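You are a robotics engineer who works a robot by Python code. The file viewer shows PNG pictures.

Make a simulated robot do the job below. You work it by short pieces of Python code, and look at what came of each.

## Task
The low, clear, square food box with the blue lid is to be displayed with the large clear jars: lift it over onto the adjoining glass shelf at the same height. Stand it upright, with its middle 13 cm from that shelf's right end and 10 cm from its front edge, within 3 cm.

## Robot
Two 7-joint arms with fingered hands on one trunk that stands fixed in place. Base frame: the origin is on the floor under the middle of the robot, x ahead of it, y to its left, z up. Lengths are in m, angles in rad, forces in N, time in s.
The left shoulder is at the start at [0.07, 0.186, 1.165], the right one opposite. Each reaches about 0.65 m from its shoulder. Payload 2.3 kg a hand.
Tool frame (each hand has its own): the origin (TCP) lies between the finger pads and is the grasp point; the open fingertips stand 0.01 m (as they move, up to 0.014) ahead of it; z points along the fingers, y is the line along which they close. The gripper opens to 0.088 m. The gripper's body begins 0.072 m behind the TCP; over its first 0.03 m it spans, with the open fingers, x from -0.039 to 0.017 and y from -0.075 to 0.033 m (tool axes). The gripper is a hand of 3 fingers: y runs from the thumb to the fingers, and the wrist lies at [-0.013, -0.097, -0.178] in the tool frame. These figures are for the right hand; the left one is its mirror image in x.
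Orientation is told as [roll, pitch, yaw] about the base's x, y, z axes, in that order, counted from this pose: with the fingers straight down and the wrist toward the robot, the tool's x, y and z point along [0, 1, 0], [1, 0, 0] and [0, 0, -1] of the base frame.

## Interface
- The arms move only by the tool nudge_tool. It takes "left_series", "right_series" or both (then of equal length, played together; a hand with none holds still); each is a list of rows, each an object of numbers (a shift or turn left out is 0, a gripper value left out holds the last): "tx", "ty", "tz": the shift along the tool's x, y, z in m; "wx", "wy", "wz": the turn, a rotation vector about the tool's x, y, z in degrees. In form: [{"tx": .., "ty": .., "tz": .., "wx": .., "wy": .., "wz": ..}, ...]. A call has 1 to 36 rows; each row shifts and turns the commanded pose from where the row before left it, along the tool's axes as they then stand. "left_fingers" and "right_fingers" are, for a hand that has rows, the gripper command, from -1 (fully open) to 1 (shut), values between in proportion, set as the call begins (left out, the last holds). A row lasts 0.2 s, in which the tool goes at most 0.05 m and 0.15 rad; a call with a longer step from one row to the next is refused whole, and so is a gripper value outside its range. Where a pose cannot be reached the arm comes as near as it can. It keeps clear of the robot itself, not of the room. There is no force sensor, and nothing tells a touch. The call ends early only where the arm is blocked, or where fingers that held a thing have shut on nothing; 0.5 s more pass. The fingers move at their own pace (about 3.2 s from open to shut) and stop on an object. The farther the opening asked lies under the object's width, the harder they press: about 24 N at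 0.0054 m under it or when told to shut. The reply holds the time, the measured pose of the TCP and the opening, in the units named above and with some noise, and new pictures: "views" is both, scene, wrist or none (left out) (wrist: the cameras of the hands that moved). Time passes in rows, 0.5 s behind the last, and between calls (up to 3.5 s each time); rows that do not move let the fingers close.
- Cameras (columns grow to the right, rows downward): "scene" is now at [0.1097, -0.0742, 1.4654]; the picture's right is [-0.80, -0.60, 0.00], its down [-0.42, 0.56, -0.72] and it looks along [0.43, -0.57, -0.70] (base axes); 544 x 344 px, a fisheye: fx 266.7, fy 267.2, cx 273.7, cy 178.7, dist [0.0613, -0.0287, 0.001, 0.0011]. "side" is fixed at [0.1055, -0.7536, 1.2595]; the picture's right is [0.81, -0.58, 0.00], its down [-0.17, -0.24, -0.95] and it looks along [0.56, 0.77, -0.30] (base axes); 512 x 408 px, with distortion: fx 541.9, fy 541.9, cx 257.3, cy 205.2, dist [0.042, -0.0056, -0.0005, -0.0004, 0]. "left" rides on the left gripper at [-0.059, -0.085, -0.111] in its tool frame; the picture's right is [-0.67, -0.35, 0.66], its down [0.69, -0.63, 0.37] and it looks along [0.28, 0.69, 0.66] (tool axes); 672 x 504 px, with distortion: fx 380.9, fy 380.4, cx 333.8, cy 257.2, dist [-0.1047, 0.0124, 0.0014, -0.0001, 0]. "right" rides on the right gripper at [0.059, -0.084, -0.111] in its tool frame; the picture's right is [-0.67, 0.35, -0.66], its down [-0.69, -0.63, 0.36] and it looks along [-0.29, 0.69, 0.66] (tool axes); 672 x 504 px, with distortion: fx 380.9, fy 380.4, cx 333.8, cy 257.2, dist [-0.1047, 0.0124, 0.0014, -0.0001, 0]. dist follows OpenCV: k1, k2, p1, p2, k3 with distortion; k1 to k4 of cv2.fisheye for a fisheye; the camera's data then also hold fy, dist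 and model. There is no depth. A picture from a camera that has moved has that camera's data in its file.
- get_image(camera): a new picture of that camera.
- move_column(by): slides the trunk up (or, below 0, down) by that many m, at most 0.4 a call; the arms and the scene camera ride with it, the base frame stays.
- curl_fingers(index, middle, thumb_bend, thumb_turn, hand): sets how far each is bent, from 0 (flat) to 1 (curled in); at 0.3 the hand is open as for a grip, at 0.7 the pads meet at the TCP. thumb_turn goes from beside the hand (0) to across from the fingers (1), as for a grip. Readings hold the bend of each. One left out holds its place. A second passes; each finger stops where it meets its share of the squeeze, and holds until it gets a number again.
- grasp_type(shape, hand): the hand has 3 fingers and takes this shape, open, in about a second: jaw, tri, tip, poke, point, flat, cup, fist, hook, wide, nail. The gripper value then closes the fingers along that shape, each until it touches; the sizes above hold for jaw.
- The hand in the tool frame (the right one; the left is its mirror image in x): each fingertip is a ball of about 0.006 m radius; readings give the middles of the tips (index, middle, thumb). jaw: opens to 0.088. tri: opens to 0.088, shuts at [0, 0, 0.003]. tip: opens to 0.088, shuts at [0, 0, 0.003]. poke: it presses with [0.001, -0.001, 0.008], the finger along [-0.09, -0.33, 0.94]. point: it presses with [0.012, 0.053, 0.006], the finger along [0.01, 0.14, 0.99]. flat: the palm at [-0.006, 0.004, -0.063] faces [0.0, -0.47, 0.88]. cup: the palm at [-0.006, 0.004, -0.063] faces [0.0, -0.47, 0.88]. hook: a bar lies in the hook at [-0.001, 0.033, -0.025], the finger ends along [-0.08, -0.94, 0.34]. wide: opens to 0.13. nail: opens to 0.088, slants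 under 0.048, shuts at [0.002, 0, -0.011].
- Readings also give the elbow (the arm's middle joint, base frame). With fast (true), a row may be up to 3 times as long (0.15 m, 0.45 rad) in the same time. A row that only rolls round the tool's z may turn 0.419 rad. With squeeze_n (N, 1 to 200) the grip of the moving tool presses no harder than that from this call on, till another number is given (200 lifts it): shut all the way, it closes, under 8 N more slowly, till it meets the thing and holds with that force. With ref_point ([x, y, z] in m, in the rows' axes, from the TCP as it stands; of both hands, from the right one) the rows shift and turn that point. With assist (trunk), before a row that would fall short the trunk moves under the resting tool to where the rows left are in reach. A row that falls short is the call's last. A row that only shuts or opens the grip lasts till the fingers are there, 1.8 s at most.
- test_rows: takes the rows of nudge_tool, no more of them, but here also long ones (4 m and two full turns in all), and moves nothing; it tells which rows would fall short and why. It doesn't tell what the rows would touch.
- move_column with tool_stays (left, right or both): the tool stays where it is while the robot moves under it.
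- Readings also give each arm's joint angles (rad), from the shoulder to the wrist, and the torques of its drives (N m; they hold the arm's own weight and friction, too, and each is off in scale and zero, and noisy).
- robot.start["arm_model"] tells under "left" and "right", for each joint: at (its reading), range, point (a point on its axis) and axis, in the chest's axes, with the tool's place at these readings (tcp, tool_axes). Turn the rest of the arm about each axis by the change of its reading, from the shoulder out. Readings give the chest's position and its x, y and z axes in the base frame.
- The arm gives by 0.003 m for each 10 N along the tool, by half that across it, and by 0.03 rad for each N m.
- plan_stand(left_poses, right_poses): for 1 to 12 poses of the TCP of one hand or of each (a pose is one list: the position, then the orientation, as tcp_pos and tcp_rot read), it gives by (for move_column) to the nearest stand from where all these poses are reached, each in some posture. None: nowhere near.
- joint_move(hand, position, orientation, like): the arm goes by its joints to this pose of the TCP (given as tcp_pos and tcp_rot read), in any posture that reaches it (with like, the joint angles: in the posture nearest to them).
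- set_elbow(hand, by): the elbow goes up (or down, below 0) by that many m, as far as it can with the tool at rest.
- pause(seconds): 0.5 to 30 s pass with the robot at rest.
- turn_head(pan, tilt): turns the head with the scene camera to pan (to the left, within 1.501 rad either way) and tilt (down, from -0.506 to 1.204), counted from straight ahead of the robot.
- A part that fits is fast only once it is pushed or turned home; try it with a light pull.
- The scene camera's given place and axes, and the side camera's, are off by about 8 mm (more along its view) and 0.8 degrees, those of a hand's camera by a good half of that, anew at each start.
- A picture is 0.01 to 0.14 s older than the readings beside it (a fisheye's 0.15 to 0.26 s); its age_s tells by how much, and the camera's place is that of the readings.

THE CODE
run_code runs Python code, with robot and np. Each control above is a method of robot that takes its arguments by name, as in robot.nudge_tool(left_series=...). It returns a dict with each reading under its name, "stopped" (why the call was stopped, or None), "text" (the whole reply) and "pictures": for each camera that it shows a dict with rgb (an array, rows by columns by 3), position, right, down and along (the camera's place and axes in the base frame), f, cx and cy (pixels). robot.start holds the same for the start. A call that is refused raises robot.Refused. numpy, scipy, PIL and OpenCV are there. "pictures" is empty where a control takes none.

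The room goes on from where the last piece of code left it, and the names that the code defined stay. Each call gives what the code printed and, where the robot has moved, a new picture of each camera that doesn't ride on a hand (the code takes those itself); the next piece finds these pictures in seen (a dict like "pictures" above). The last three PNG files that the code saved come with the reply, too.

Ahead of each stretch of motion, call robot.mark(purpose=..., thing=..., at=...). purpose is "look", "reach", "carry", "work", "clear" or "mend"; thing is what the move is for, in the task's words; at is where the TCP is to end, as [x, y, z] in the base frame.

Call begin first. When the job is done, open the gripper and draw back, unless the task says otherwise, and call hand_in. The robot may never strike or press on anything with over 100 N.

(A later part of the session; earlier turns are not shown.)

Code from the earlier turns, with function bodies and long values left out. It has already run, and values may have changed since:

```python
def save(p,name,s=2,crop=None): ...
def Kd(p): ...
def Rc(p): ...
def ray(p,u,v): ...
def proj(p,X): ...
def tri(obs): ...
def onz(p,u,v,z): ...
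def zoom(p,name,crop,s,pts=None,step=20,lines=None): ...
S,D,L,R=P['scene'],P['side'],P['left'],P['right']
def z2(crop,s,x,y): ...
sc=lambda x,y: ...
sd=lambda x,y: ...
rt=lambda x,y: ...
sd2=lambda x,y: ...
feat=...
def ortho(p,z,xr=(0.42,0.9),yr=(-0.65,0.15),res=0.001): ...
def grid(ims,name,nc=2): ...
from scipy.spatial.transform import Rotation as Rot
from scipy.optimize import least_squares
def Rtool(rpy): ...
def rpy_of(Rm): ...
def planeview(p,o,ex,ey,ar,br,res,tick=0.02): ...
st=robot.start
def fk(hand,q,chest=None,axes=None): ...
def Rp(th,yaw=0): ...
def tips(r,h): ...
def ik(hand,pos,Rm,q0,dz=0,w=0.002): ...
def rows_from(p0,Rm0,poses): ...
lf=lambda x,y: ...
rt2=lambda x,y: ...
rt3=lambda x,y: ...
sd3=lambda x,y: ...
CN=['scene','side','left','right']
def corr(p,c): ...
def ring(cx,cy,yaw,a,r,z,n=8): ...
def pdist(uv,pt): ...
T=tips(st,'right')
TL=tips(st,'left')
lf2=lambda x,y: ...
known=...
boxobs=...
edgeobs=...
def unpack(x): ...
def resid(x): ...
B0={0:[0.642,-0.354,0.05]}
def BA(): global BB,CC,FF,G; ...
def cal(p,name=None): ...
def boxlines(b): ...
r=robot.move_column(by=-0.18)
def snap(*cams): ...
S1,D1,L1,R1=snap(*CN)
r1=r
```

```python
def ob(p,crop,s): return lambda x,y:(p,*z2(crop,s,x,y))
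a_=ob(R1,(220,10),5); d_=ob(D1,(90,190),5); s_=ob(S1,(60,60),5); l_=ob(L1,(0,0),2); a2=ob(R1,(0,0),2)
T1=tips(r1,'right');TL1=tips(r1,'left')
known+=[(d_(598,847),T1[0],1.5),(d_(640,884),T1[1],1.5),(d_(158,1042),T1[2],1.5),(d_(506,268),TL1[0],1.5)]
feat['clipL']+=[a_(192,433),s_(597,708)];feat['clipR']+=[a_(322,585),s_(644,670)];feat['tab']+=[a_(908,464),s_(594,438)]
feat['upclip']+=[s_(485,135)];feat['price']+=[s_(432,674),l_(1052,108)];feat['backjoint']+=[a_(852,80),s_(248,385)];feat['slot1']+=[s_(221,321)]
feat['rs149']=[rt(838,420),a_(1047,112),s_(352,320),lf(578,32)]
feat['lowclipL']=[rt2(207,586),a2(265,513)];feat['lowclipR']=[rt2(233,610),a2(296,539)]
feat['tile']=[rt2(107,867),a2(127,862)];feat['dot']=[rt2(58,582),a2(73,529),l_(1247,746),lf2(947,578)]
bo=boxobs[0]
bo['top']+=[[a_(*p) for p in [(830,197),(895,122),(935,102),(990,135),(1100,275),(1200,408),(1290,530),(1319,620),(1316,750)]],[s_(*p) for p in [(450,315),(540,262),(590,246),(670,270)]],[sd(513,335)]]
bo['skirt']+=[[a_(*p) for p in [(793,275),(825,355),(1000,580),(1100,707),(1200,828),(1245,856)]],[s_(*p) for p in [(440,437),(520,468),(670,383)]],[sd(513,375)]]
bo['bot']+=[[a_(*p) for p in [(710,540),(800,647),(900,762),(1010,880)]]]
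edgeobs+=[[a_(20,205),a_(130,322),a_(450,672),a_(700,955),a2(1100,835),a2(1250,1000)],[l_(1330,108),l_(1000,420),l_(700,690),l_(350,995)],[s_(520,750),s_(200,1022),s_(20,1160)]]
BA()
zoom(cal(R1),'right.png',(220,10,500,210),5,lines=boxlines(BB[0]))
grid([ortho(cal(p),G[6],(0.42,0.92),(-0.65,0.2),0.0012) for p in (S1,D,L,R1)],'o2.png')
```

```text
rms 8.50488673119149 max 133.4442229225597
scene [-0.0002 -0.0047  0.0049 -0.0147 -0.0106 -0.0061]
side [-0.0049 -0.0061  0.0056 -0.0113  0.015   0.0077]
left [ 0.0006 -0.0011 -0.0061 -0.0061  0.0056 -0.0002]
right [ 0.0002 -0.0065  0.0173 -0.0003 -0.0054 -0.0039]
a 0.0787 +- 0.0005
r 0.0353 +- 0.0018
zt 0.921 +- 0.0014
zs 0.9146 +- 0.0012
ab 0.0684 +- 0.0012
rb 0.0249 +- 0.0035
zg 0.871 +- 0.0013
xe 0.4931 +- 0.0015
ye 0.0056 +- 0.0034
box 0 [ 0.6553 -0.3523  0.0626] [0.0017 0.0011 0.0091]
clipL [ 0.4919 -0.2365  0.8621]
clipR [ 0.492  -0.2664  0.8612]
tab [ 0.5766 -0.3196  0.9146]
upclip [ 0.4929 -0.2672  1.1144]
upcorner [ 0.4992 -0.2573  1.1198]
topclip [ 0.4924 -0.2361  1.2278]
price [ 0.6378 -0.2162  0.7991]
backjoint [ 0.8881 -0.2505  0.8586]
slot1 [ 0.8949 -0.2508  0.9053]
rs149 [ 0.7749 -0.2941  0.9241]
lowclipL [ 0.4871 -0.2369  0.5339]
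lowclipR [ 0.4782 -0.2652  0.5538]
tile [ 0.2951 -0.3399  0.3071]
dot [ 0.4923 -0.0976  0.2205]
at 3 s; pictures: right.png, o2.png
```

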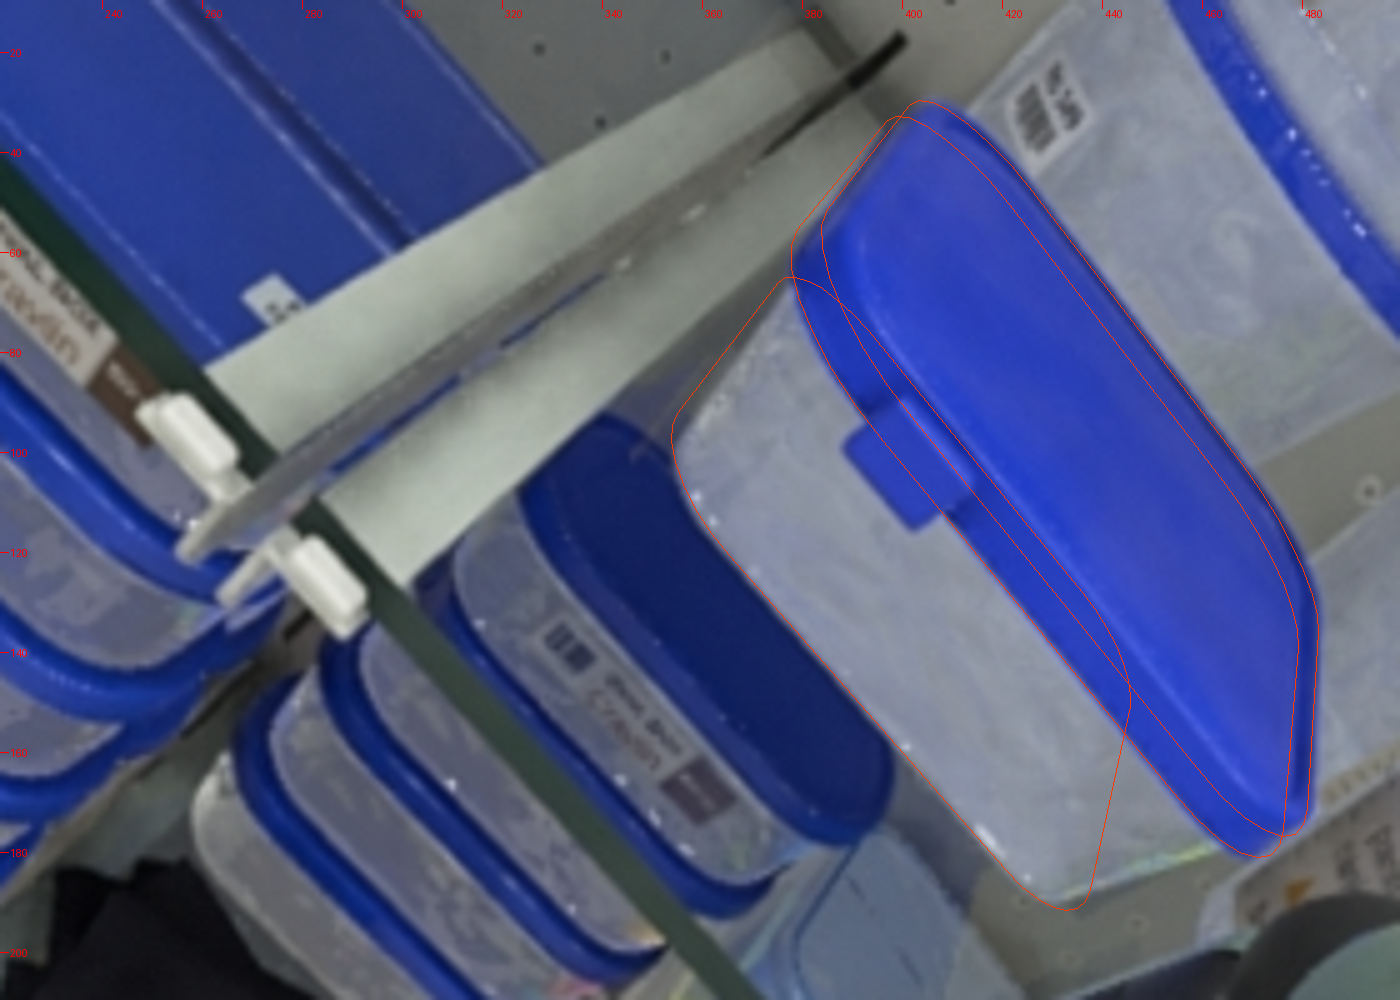

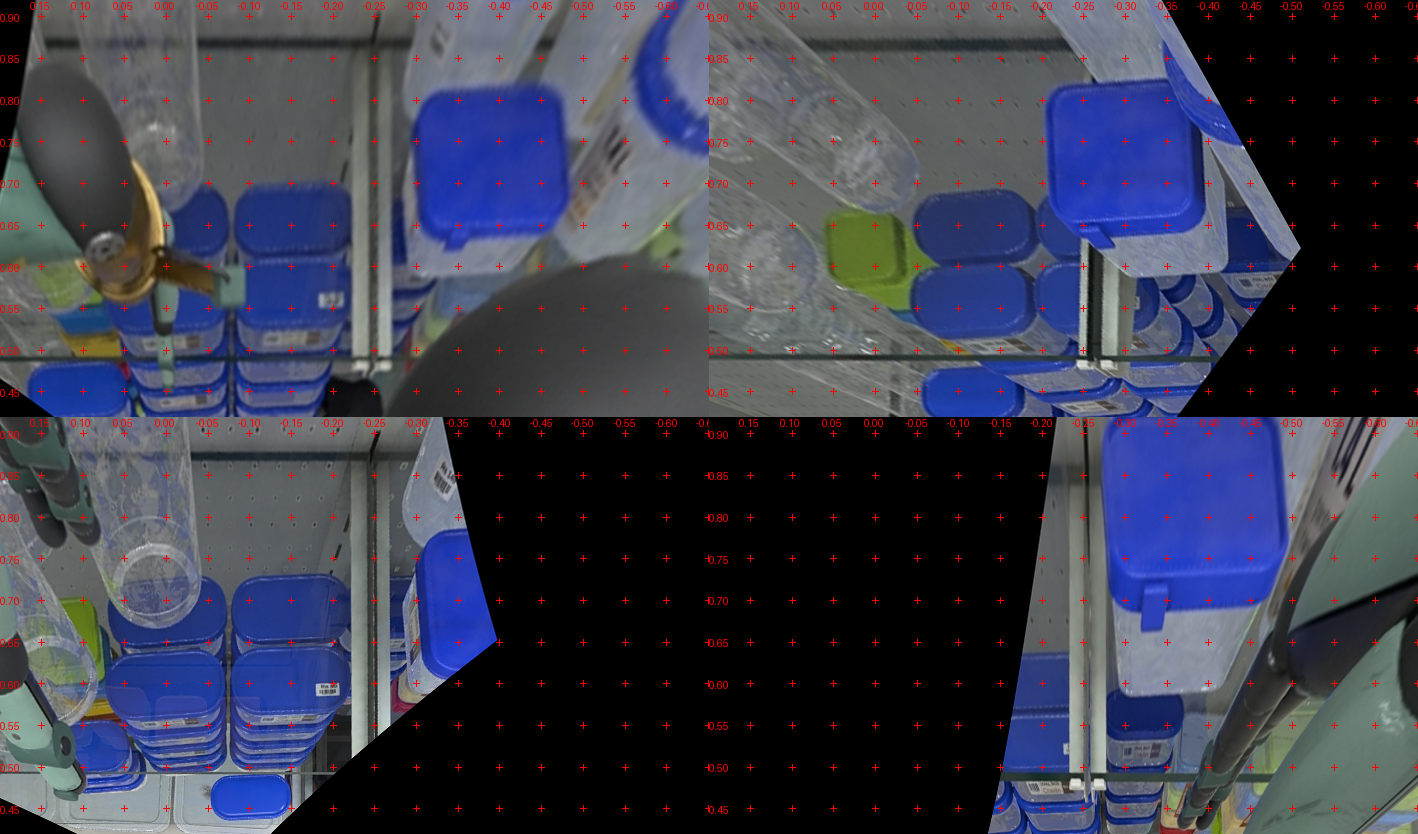

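```python
feat.pop('dot');feat.pop('tile')
bo['top']+=[[a_(*p) for p in [(865,280),(950,405),(1100,600),(1230,765)]],[sd(*p) for p in [(560,365),(700,432),(850,505),(940,532),(1100,470)]]]
import inspect
_ring=ring
def ring(cx,cy,yaw,a,r,z,n=8):
    return _ring(cx,cy,yaw,a,r,z,n)
def rings_of(b,g):
    a,r,zt,zs,ab,rb,zg,xe,ye=g
    return {'top':ring(*b,a-0.003,r-0.003,zt),'skirt':ring(*b,a,r,zs),'bot':ring(*b,ab,rb,zg+0.0015)}
def boxlines(b): return list(rings_of(b,G).values())
def resid(x):
    C,g,B,F=unpack(x);a,r,zt,zs,ab,rb,zg,xe,ye=g;out=[];cache={}
    def cp(p):
        if id(p) not in cache: cache[id(p)]=corr(p,C[p['name']])
        return cache[id(p)]
    for n in CN:
        s=1 if n in('scene','side') else .6
        out+=list(C[n][:3]/(np.array([.006,.006,.012])*s))+list(C[n][3:]/(.011*s))
    for (p,u,v),X,s in known: out+=list((proj(cp(p),X)[0]-[u,v])/s)
    for f in feat:
        for p,u,v in feat[f]: out+=list((proj(cp(p),F[f])[0]-[u,v])/1.0)
    for b in boxobs:
        rings=rings_of(B[b],g)
        for k in boxobs[b]:
            for grp in boxobs[b][k]:
                uv=proj(cp(grp[0][0]),rings[k]); out+=[pdist(uv,np.array(o[1:]))/1.0 for o in grp]
    ys=np.linspace(-0.9,1.0,100);E=np.c_[xe+ye*(ys+0.25),ys,np.full(100,zg-0.004)]
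    for grp in edgeobs:
        p=cp(grp[0][0]);c=(E-p['position'])@Rc(p);ok=(c[:,2]>0.02)&(np.hypot(c[:,0],c[:,1])<1.6*c[:,2])
        uv=proj(p,E[ok]); out+=[pdist(uv,np.array(o[1:]))/1.0 for o in grp]
    return np.array(out)
BA()
zoom(cal(R1),'right.png',(220,10,500,210),4,lines=boxlines(BB[0]))
from scipy.interpolate import PchipInterpolator
def path(way,vmax=0.035,wmax=0.11,nmin=3):
    # way: rows of [x,y,z,theta,yaw]; smooth, eased
    W=np.array(way,float);d=np.diff(W,axis=0)
    seg=np.maximum(np.linalg.norm(d[:,:3],axis=1)/vmax,np.radians(np.linalg.norm(d[:,3:],axis=1))/wmax)
    s=np.r_[0,np.cumsum(seg)];f=PchipInterpolator(s,W)
    n=max(nmin,int(np.ceil(s[-1]))+2)
    v=np.minimum(1,np.minimum(np.arange(n)+.7,n-np.arange(n)-.3)/2.4);u=np.cumsum(v)/v.sum()*s[-1]
    return [(w[:3],Rp(w[3],w[4])) for w in f(u)],f(u)
CMD={'right':(np.array(r1['right_tcp_pos']),Rp(90)),'left':(np.array(r1['left_tcp_pos']),Rp(90))}
pr,_=path([[*CMD['right'][0],90,0],[0.52,-0.353,0.95,60,0]],vmax=0.028)
n=len(pr);print(n)
pl,_=path([[*CMD['left'][0],90,0],[0.35,0.13,0.98,90,-25]],nmin=n)
rr=rows_from(*CMD['right'],pr);rl=rows_from(*CMD['left'],pl)
print(len(rr),len(rl),robot.test_rows(right_series=rr,left_series=rl)['text'])
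```

```text
rms 1.6389881722062347 max 15.961042636707669
scene [ 0.0026 -0.0028  0.0039 -0.0089 -0.0157 -0.0048]
side [-0.0054 -0.0052  0.002  -0.0081  0.0161 -0.0005]
left [ 0.0003 -0.0017 -0.0065 -0.0056  0.0026 -0.0061]
right [-0.0011 -0.0046  0.0172  0.0064  0.003  -0.0025]
a 0.078 +- 0.0005
r 0.0351 +- 0.0019
zt 0.926 +- 0.0012
zs 0.9151 +- 0.0012
ab 0.0669 +- 0.0011
rb 0.0245 +- 0.0032
zg 0.87 +- 0.0012
xe 0.4977 +- 0.0014
ye -0.0022 +- 0.0033
box 0 [ 0.6583 -0.3523  0.0626] [0.0016 0.0012 0.0093]
clipL [ 0.4942 -0.237   0.8621]
clipR [ 0.4944 -0.267   0.8612]
tab [ 0.5788 -0.3204  0.916 ]
upclip [ 0.4927 -0.2676  1.1157]
upcorner [ 0.4989 -0.2577  1.1211]
topclip [ 0.4914 -0.2358  1.23  ]
price [ 0.6415 -0.2168  0.7995]
backjoint [ 0.8919 -0.2503  0.8621]
slot1 [ 0.901  -0.2508  0.9072]
rs149 [ 0.7786 -0.2942  0.9268]
lowclipL [ 0.4979 -0.2372  0.5209]
lowclipR [ 0.489  -0.2662  0.5403]
10
10 10 every row is in reach
left fingertips at the last pose, as now bent (base frame): [[0.39, 0.106, 0.978], [0.397, 0.118, 0.977], [0.303, 0.152, 0.979]]
right fingertips at the last pose, as now bent (base frame): [[0.563, -0.347, 0.971], [0.564, -0.361, 0.971], [0.476, -0.352, 0.923]]
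at 3 s; pictures: scene, side, right.png
```

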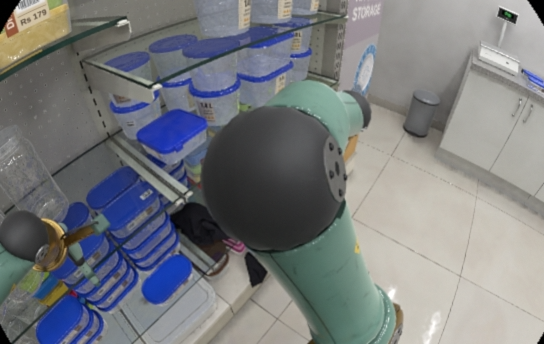

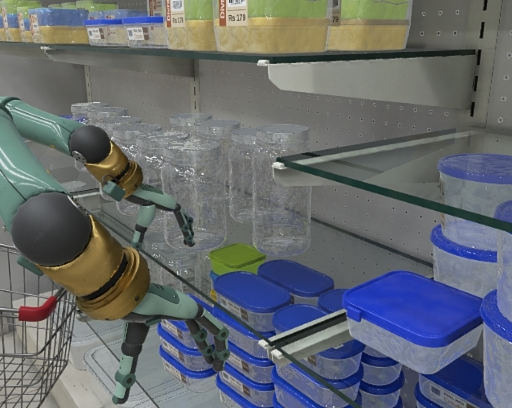

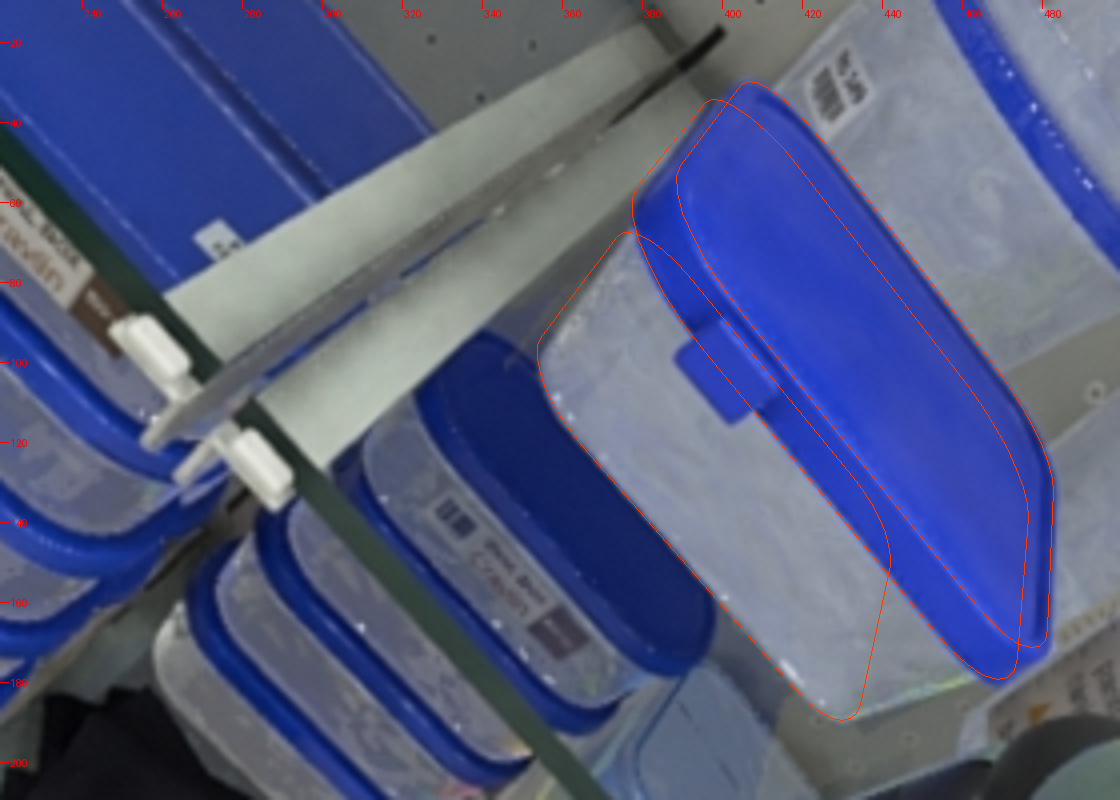

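```python
pr,_=path([[*CMD['right'][0],90,0],[0.545,-0.351,0.942,62,0]],vmax=0.03)
n=len(pr)
pl,_=path([[*CMD['left'][0],90,0],[0.35,0.13,0.98,90,-25]],nmin=n)
rr=rows_from(*CMD['right'],pr);rl=rows_from(*CMD['left'],pl)
robot.mark(purpose="reach",thing="low clear square food box with the blue lid",at=[0.545,-0.351,0.942])
r2=robot.nudge_tool(right_series=rr,left_series=rl);print(r2['text'])
CMD['right']=pr[-1];CMD['left']=pl[-1]
S2,D2,L2,R2=snap(*CN)
zoom(cal(R2),'right.png',(0,0,672,504),2,lines=boxlines(BB[0]),pts=tips(r2,'right'))
zoom(cal(D2),'side.png',(240,200,512,408),5,pts=tips(r2,'right'))
zoom(cal(L2),'left.png',(0,0,672,504),2,lines=boxlines(BB[0]),pts=tips(r2,'right'))
```

```text
time: 5.9
left_tcp_pos: [0.347, 0.1321, 0.9798]
left_tcp_rot: [-0.004, 0.004, -0.437]
left_opening: 0.0877
left_shape: jaw
left_bend: [0.3, 0.3, 0.3, 0.97]
left_fingertips: [[-0.005, 0.049, 0.002], [0.009, 0.0507, 0.0021], [0.0001, -0.0499, 0.0011]]
left_joint angles: [2.693, 0.934, 1.105, 2.107, 1.95, 1.166, -2.459]
left_joint torques: [3.25, -1.24, 1.78, -1.45, -0.1, -0.27, 0.01]
left_elbow: [0.1424, 0.3592, 1.1151]
right_tcp_pos: [0.5461, -0.3507, 0.9413]
right_tcp_rot: [0.0, -0.482, -0.003]
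right_opening: 0.0875
right_shape: jaw
right_bend: [0.3, 0.3, 0.3, 0.97]
right_fingertips: [[0.0048, 0.049, 0.0025], [-0.0091, 0.0506, 0.0022], [0.0001, -0.05, 0.0009]]
right_joint angles: [2.335, 0.028, -0.817, 1.477, -1.161, 0.845, 1.333]
right_joint torques: [6.52, -1.93, -1.36, -1.99, 0.38, 0.19, 0.04]
right_elbow: [0.2481, -0.2102, 1.1327]
left joints allow a turn about the tool's z of: [0.349, -2.618]
right joints allow a turn about the tool's z of: [1.92, -0.873]
trunk travel left (down, up): [-0.543, 0.297]
chest position: [0.0036, 0.0003, 0.9854]
chest axes: [[1.0, 0.0, -0.0044], [0.0, 1.0, 0.0002], [0.0044, -0.0002, 1.0]]
head pan, tilt: [-0.929, 0.768]
at 6 s; pictures: scene, side, right.png, side.png, left.png
```

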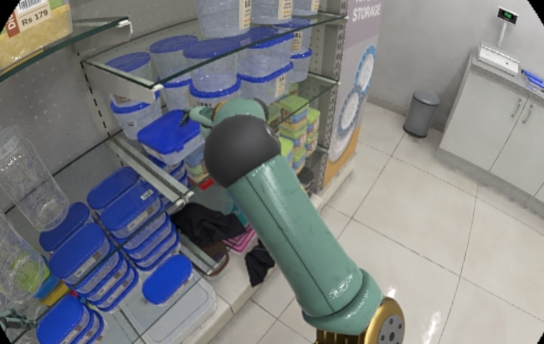

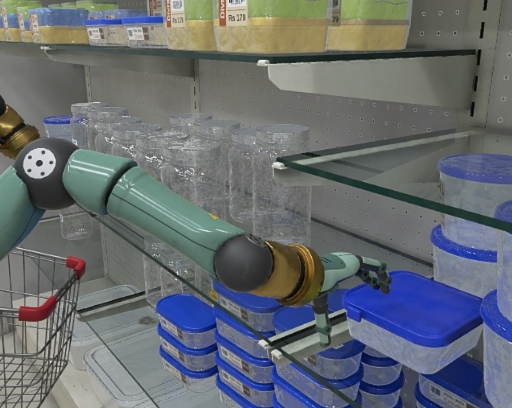

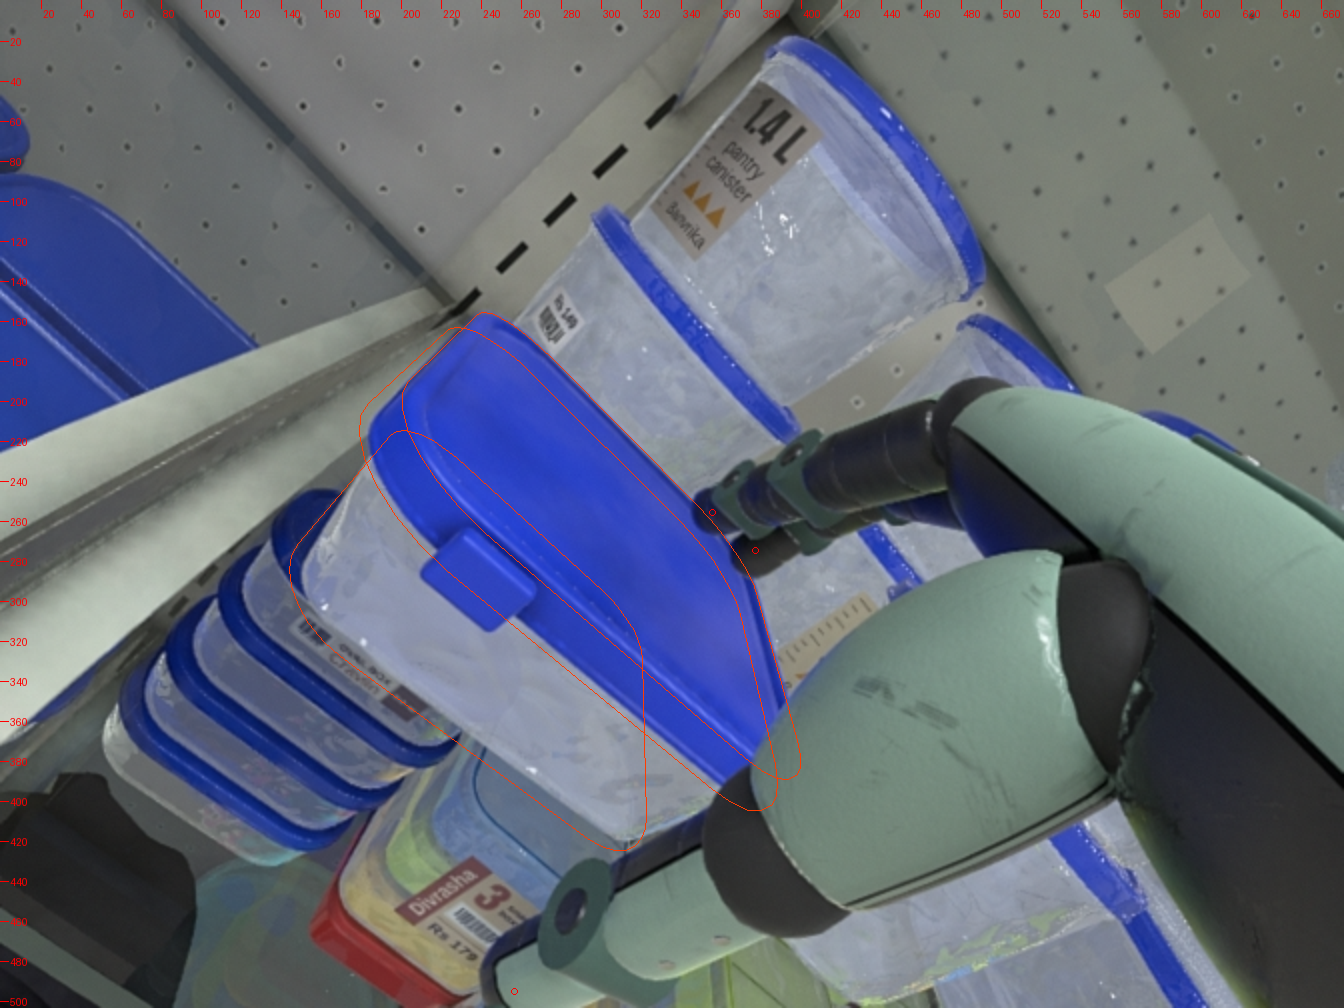

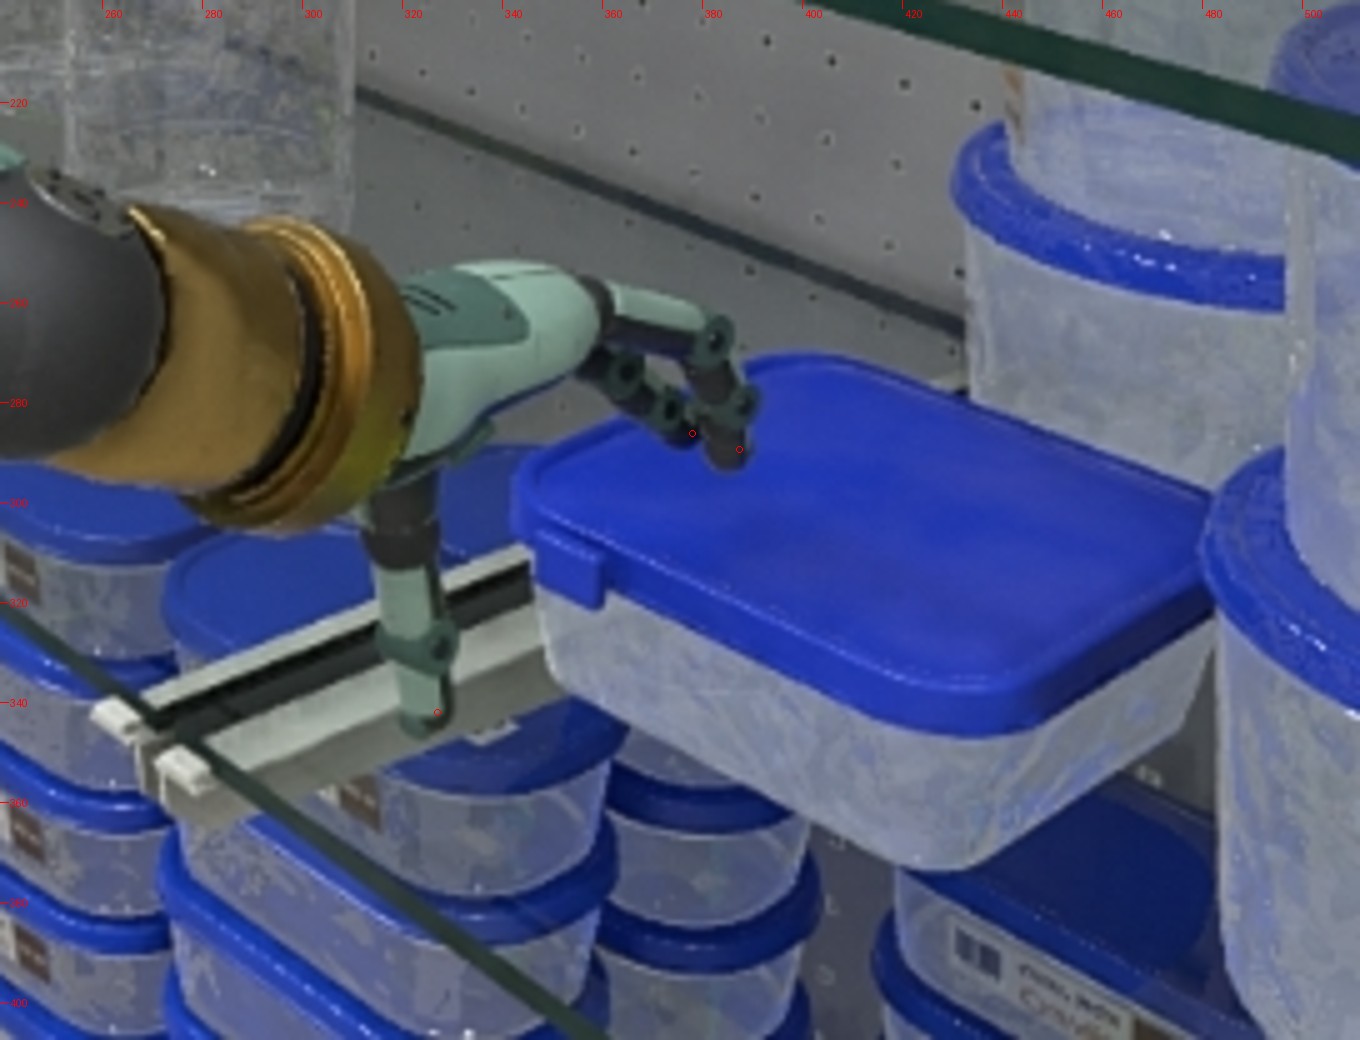

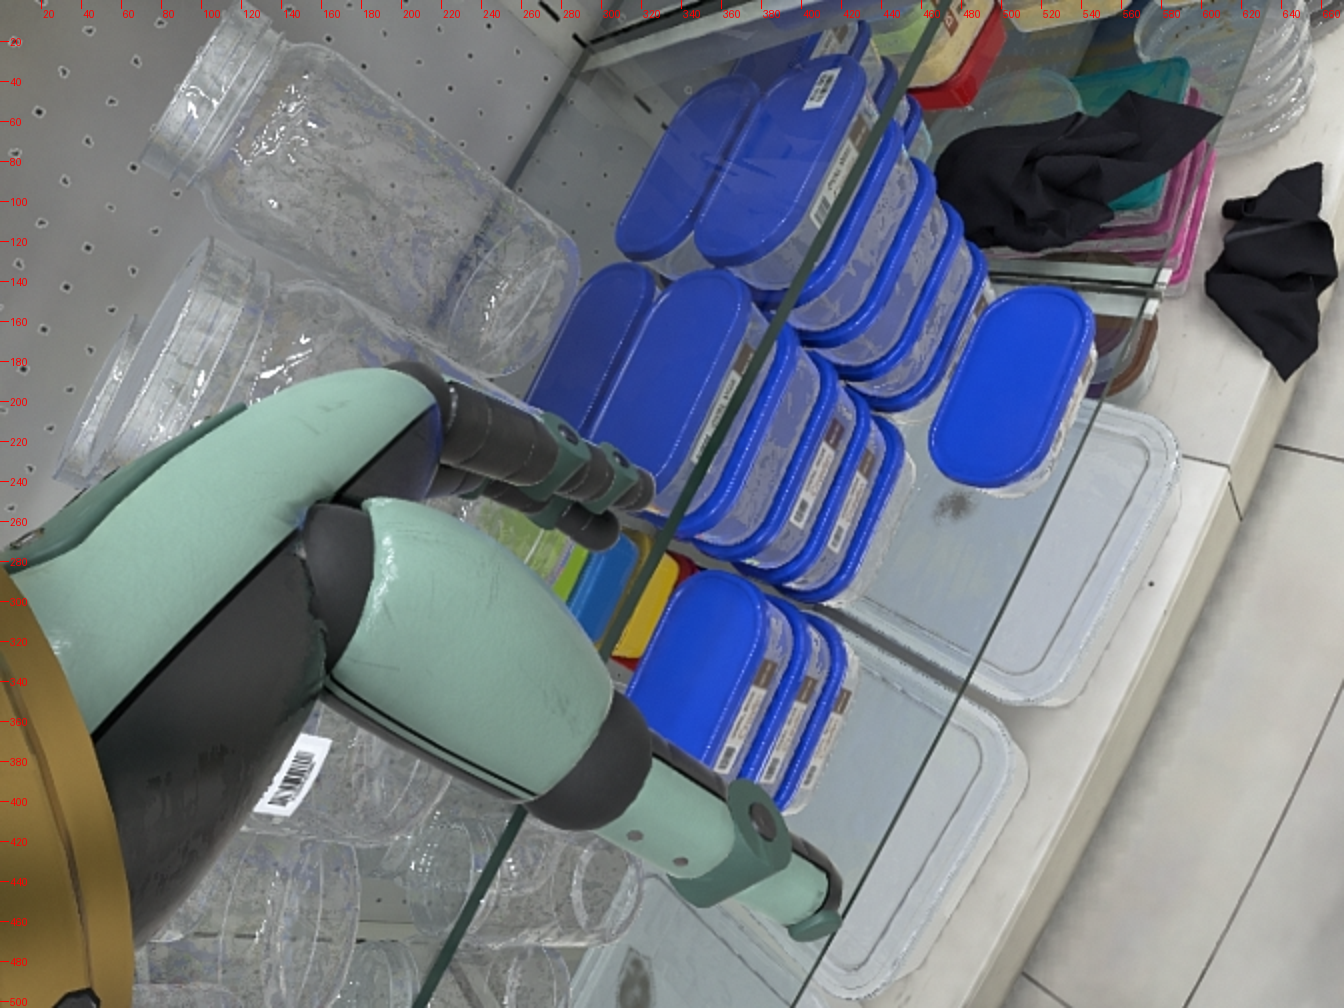

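```python
b_=ob(R2,(0,0),2); d2=ob(D2,(240,200),5); l2=ob(L2,(0,0),2); T2=tips(r2,'right')
known[2]=((R,257,494),T[2],5)
known+=[(d2(682,430),T2[0],1),(d2(727,450),T2[1],1),(d2(427,714),T2[2],1)]
feat['tab']+=[b_(476,580)];feat['rs149']+=[b_(553,320)];feat['slot1']+=[b_(512,257),l2(548,10)];feat['price']+=[l2(820,88)]
feat['lowclipL']+=[l2(1152,310)];feat['lowclipR']+=[l2(1165,280)]
bo['top']+=[[b_(*p) for p in [(440,356),(487,315),(550,358),(650,461),(765,620),(783,690)]]]
bo['skirt']+=[[b_(*p) for p in [(369,440),(388,493),(550,641),(640,717),(715,779)]]]
bo['bot']+=[[b_(*p) for p in [(302,580),(335,637),(420,700),(520,772),(600,832)]]]
edgeobs+=[[l2(915,50),l2(760,365),l2(640,600),l2(440,970)]]
BA()
zoom(cal(R2),'right.png',(100,120,450,450),3,lines=boxlines(BB[0]),pts=tips(r2,'right'))
grid([ortho(cal(p),G[6],(0.42,0.92),(-0.65,0.2),0.0012) for p in (S2,D,L2,R2)],'o2.png')
for f in feat: print(f,[(proj(cal(p),FF[f])[0]-[u,v]).round(1).tolist() for p,u,v in feat[f]])
```

```text
rms 1.7023266680191511 max 18.94194419680126
scene [ 0.0033 -0.0009  0.0028 -0.0052 -0.0189 -0.0022]
side [-0.0067 -0.0056 -0.0004 -0.0076  0.0196 -0.0044]
left [ 0.0012 -0.0015 -0.0071 -0.0016 -0.007  -0.0074]
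right [-0.0019 -0.0043  0.0159  0.009   0.0058 -0.0008]
a 0.0784 +- 0.0004
r 0.0333 +- 0.0014
zt 0.9259 +- 0.0006
zs 0.9149 +- 0.0007
ab 0.0663 +- 0.001
rb 0.0224 +- 0.0023
zg 0.869 +- 0.001
xe 0.5003 +- 0.0011
ye -0.0035 +- 0.0026
box 0 [ 0.6627 -0.3527  0.0658] [0.0011 0.0007 0.0068]
clipL [ 0.497 -0.236  0.861]
clipR [ 0.4971 -0.2664  0.86  ]
tab [ 0.5815 -0.3203  0.9157]
upclip [ 0.4941 -0.267   1.1162]
upcorner [ 0.5004 -0.257   1.1216]
topclip [ 0.4923 -0.2349  1.2311]
price [ 0.646  -0.2165  0.7994]
backjoint [ 0.8979 -0.2497  0.8632]
slot1 [ 0.9058 -0.2503  0.9099]
rs149 [ 0.783  -0.2938  0.9274]
lowclipL [ 0.5006 -0.236   0.5152]
lowclipR [ 0.5001 -0.2648  0.5163]
clipL [[-0.6, -0.5], [-0.4, -0.6], [0.7, 0.6], [-0.5, 0.3], [-0.8, -0.1]]
clipR [[0.1, -0.2], [-0.0, 0.3], [0.5, 0.3], [-0.5, -0.5], [0.2, -0.4]]
tab [[1.0, 1.3], [0.1, 0.0], [0.7, 0.1], [-0.6, -0.1], [0.4, 0.2], [0.1, -0.2]]
upclip [[0.8, -0.8], [0.8, -0.2], [-1.0, -0.4], [0.7, -0.4]]
upcorner [[-0.4, -0.2], [-0.3, 0.3], [0.2, 0.0]]
topclip [[0.2, 0.9], [0.3, -0.5]]
price [[0.4, -0.3], [-0.3, -0.0], [-0.4, -0.3], [-0.4, 0.0], [1.3, -0.2]]
backjoint [[-0.2, 0.2], [0.4, 0.1], [1.1, -0.6], [-0.4, 0.0], [0.1, 0.5]]
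slot1 [[-0.4, -0.3], [0.3, -0.7], [0.5, -0.4], [-0.6, 0.2], [-0.5, -0.1], [0.9, 0.2]]
rs149 [[0.7, -0.5], [-1.4, 0.3], [-0.3, 0.1], [0.4, 0.4], [0.8, -0.2]]
lowclipL [[0.2, 1.2], [-1.5, 0.3], [-2.8, -0.8]]
lowclipR [[0.0, 0.2], [-1.4, 1.1], [-2.6, -0.9]]
at 6 s; pictures: right.png, o2.png
```

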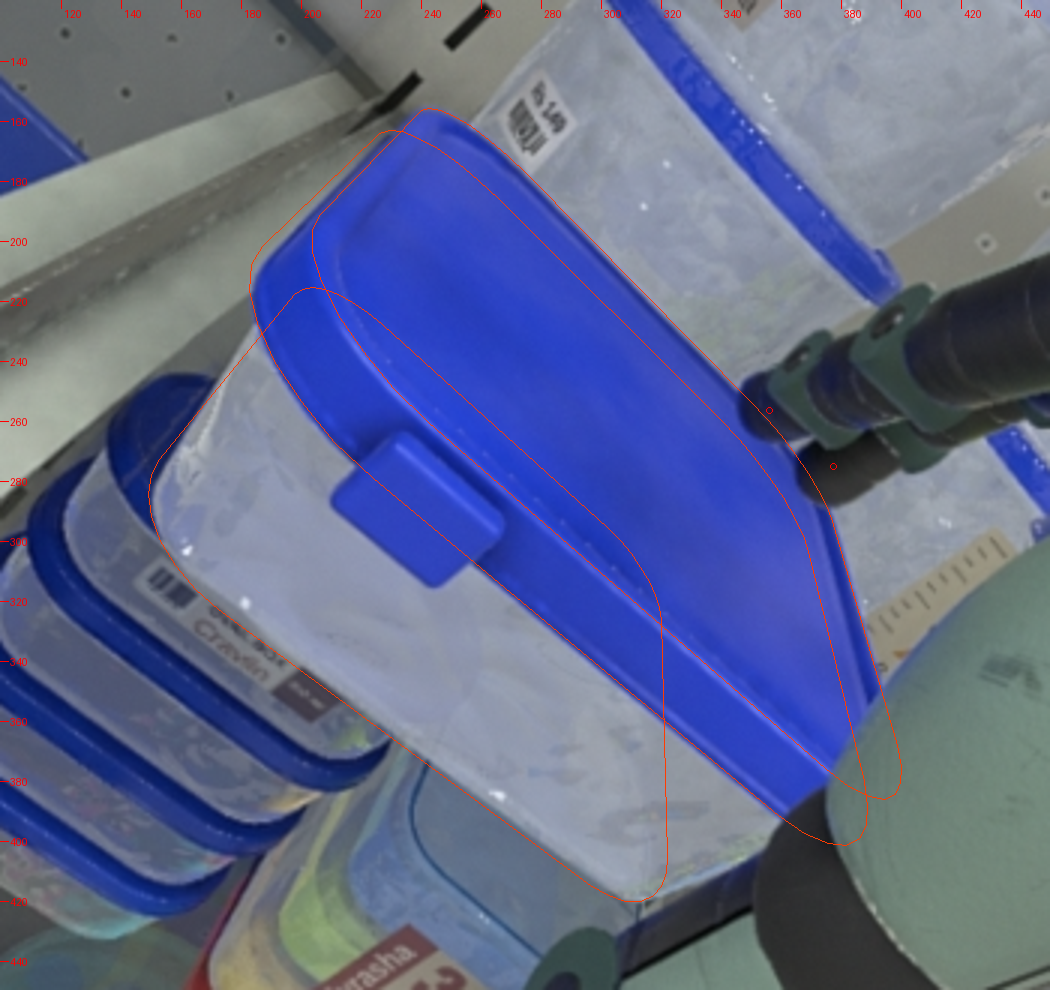

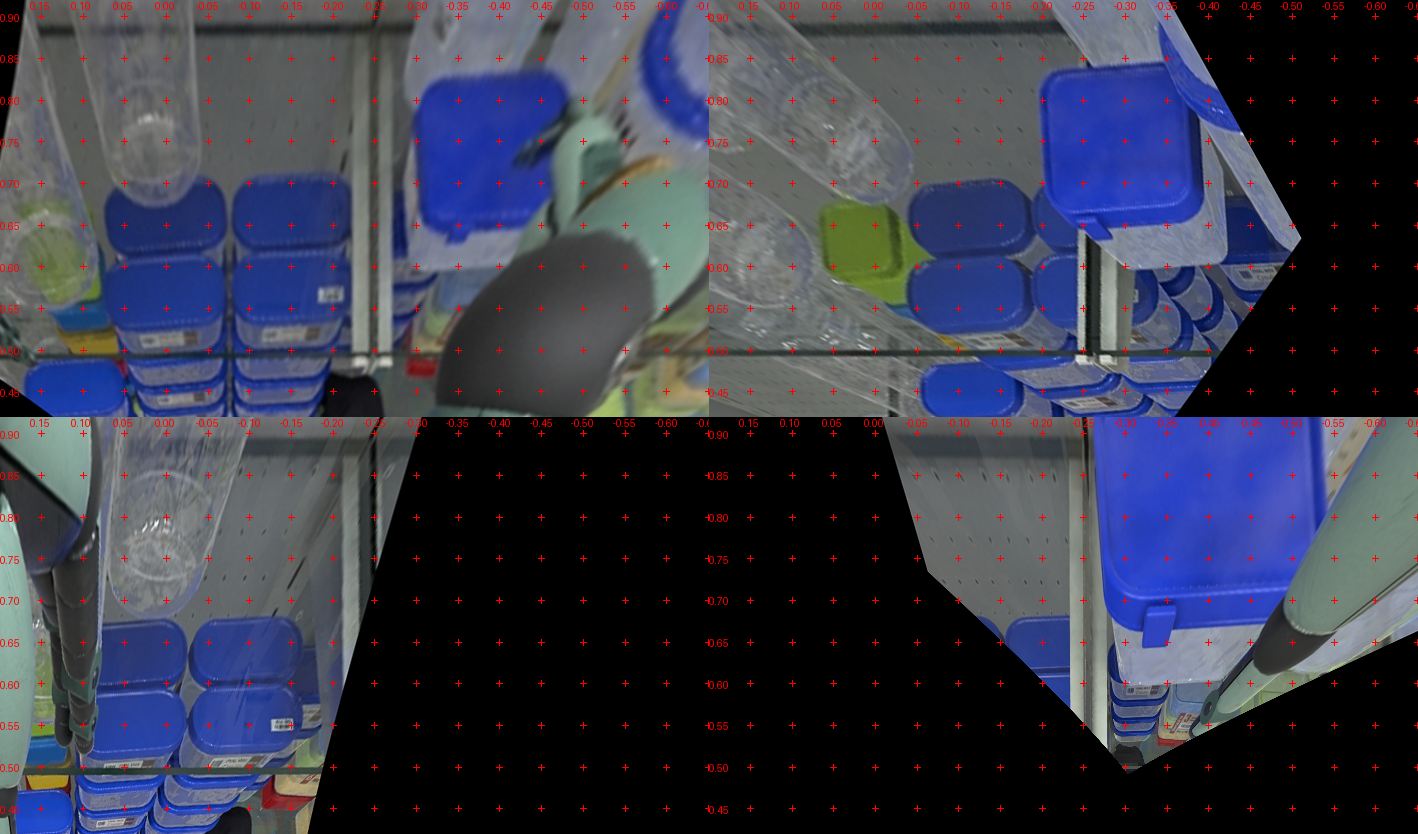

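```python
robot.mark(purpose="reach",thing="low clear square food box with the blue lid",at=[0.622,-0.338,0.903])
r3=robot.grasp_type(shape='wide',hand='right')
def show(r,h='right'):
    print('stopped',r['stopped'],'t',r['time'])
    for k in ('tcp_pos','tcp_rot','opening','bend','fingertips','joint angles','joint torques','elbow'): print(k,r[h+'_'+k])
    print('tips',tips(r,h).round(4).tolist(),'chest',r['chest position'])
show(r3)
FW=np.array(r3['right_fingertips'])
for th,yaw in ((68,-8),(68,-12),(70,-12),(70,-15),(72,-15)):
    Rm=Rp(th,yaw);p=np.array([0.684,-0.353,0.936])-Rm@FW[:2].mean(0)
    print(th,yaw,p.round(4),'wrist',(p+Rm@[-0.013,-0.097,-0.178]).round(3),robot.test_rows(right_series=rows_from(*CMD['right'],[(p,Rm)]))['text'])
grid([ortho(cal(p),z,(0.5,0.8),(-0.62,-0.3),0.0008) for z in (0.868,0.975) for p in (S1,D,R1)],'o1.png',3)
```

```text
stopped None t 6.8
tcp_pos [0.546, -0.3508, 0.9413]
tcp_rot [0.0, -0.482, -0.003]
opening 0.1265
bend [0.15, 0.15, 0.0, 1.0]
fingertips [[0.0051, 0.0668, -0.0108], [-0.0087, 0.0709, -0.0098], [-0.0017, -0.0703, -0.012]]
joint angles [2.335, 0.028, -0.817, 1.477, -1.161, 0.845, 1.333]
joint torques [6.12, -1.51, -1.31, -2.28, 0.43, 0.17, 0.05]
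elbow [0.2481, -0.2102, 1.1327]
tips [[0.6002, -0.3459, 0.9818], [0.6043, -0.3597, 0.9828], [0.4781, -0.3523, 0.9193]] chest [0.0035, 0.0003, 0.9854]
68 -8 [ 0.6249 -0.3429  0.9007] wrist [ 0.468 -0.334  1.029] every row is in reach
right fingertips at the last pose, as now bent (base frame): [[0.683, -0.345, 0.934], [0.684, -0.359, 0.935], [0.555, -0.333, 0.884]]
68 -12 [ 0.6257 -0.3388  0.9007] wrist [ 0.47  -0.319  1.029] every row is in reach
right fingertips at the last pose, as now bent (base frame): [[0.684, -0.345, 0.934], [0.684, -0.359, 0.935], [0.557, -0.324, 0.884]]
70 -12 [ 0.6245 -0.3385  0.9028] wrist [ 0.473 -0.32   1.037] every row is in reach
right fingertips at the last pose, as now bent (base frame): [[0.684, -0.345, 0.934], [0.684, -0.359, 0.935], [0.555, -0.324, 0.889]]
70 -15 [ 0.6254 -0.3354  0.9028] wrist [ 0.475 -0.309  1.037] every row is in reach
right fingertips at the last pose, as now bent (base frame): [[0.684, -0.345, 0.934], [0.683, -0.359, 0.935], [0.557, -0.317, 0.889]]
72 -15 [ 0.6243 -0.3351  0.9049] wrist [ 0.479 -0.31   1.044] every row is in reach
right fingertips at the last pose, as now bent (base frame): [[0.684, -0.345, 0.934], [0.683, -0.359, 0.935], [0.555, -0.317, 0.893]]
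at 7 s; pictures: scene, side, o1.png
```

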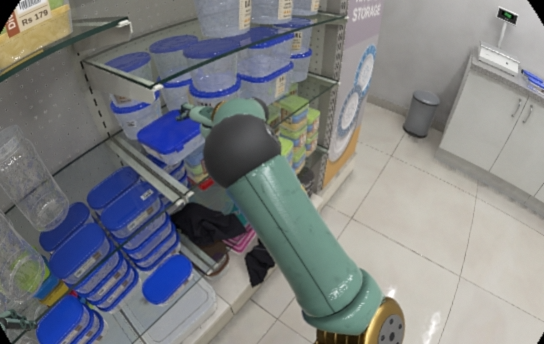

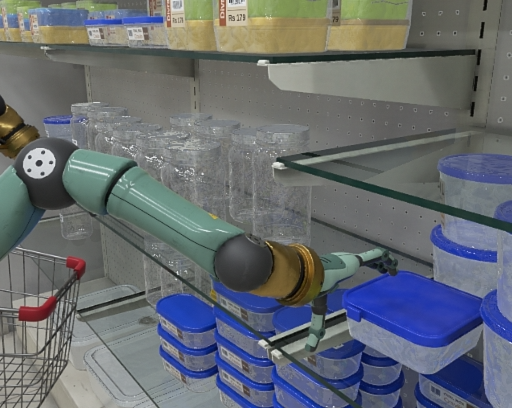

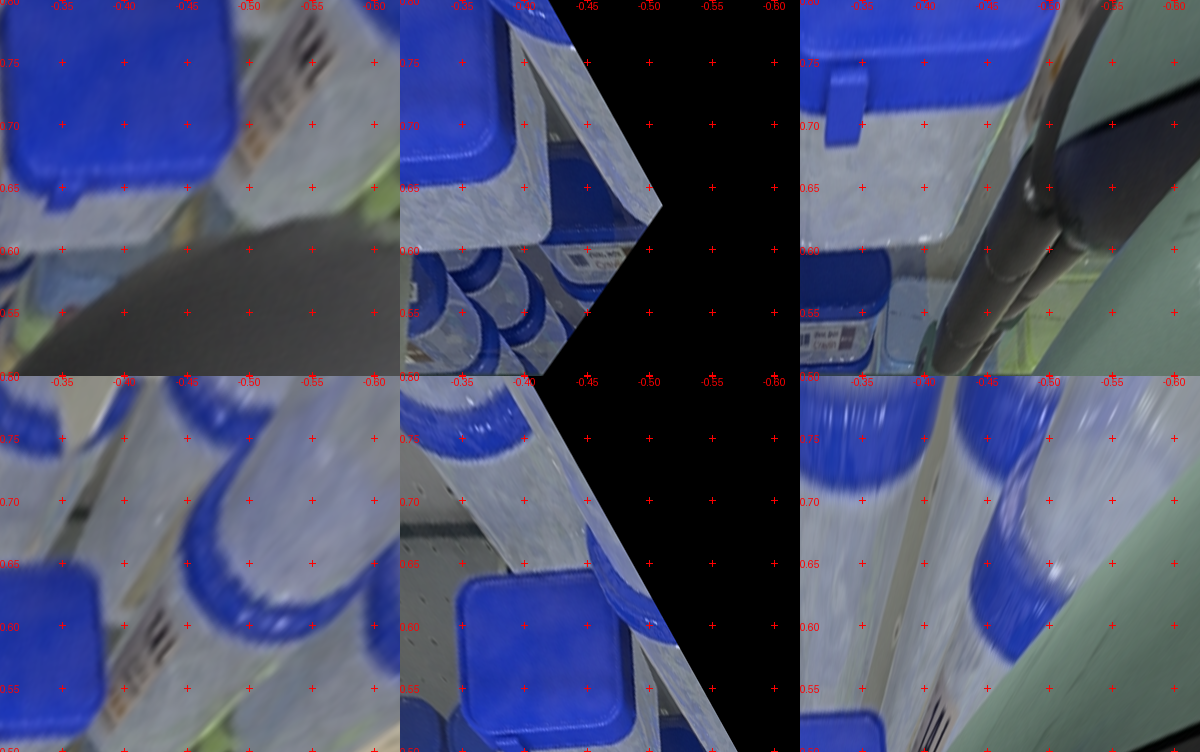

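```python
CUR=[0.545,-0.351,0.942,62,0]
def go(way,vmax=0.03,wmax=0.11,nmin=3,dry=False,extra=0,**kw):
    global CUR
    ps,W=path([CUR]+way,vmax,wmax,nmin)
    rows=rows_from(*CMD['right'],ps)+[{'tx':0.0}]*extra
    t=robot.test_rows(right_series=rows)
    if dry or 'every row' not in t['text']:
        print(len(rows),t['text']);return None if not dry else W
    r=robot.nudge_tool(right_series=rows,**kw)
    CMD['right']=ps[-1];CUR=list(way[-1]);show(r);return r
p=np.array([0.684,-0.353,0.936])-Rp(69,-10)@FW[:2].mean(0)
robot.mark(purpose="reach",thing="low clear square food box with the blue lid",at=p.round(3).tolist())
r4=go([[p[0]-0.015,p[1]-0.002,p[2]+0.016,68,-8.5],[*p,69,-10]],vmax=0.018,squeeze_n=6)
r5=robot.curl_fingers(index=0.3,middle=0.3,hand='right');show(r5);print(r5['text'][:200])
D3,R3=snap('side','right')
zoom(cal(R3),'right.png',(0,0,672,504),1.6,lines=boxlines(BB[0]),pts=tips(r5,'right'))
zoom(cal(D3),'side.png',(240,200,512,408),4,pts=tips(r5,'right'),lines=boxlines(BB[0]))
```

```text
stopped None t 9.5
tcp_pos [0.6254, -0.3387, 0.8996]
tcp_rot [-0.004, -0.366, -0.169]
opening 0.1297
bend [0.13, 0.15, 0.0, 1.0]
fingertips [[0.005, 0.07, -0.0123], [-0.0084, 0.0711, -0.0112], [0.0, -0.0709, -0.0135]]
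joint angles [1.951, 0.038, -0.887, 0.819, -1.534, 0.572, 2.164]
joint torques [7.97, -1.3, -1.17, -1.82, 0.34, -0.26, 0.01]
elbow [0.2861, -0.213, 1.056]
tips [[0.6863, -0.344, 0.9361], [0.6855, -0.3574, 0.9355], [0.5554, -0.3267, 0.8868]] chest [0.004, 0.0003, 0.9854]
stopped None t 10.8
tcp_pos [0.6254, -0.3386, 0.8997]
tcp_rot [-0.004, -0.366, -0.169]
opening 0.1227
bend [0.17, 0.18, 0.0, 1.0]
fingertips [[0.0068, 0.0665, -0.0081], [-0.0084, 0.0677, -0.0046], [0.0, -0.0709, -0.0135]]
joint angles [1.953, 0.037, -0.887, 0.819, -1.534, 0.572, 2.164]
joint torques [7.56, -0.74, -1.18, -1.93, 0.26, -0.19, 0.01]
elbow [0.2861, -0.213, 1.056]
tips [[0.6849, -0.3418, 0.931], [0.6847, -0.3572, 0.9283], [0.5554, -0.3266, 0.8869]] chest [0.004, 0.0004, 0.9855]
time: 10.8
left_tcp_pos: [0.347, 0.1322, 0.9798]
left_tcp_rot: [-0.004, 0.004, -0.437]
left_opening: 0.0877
left_shape: jaw
left_bend: [0.3, 0.3, 0.3, 0.97]
left_fingertips: [[-0.005, 0.049, 0.002], [
at 11 s; pictures: scene, side, right.png, side.png
```

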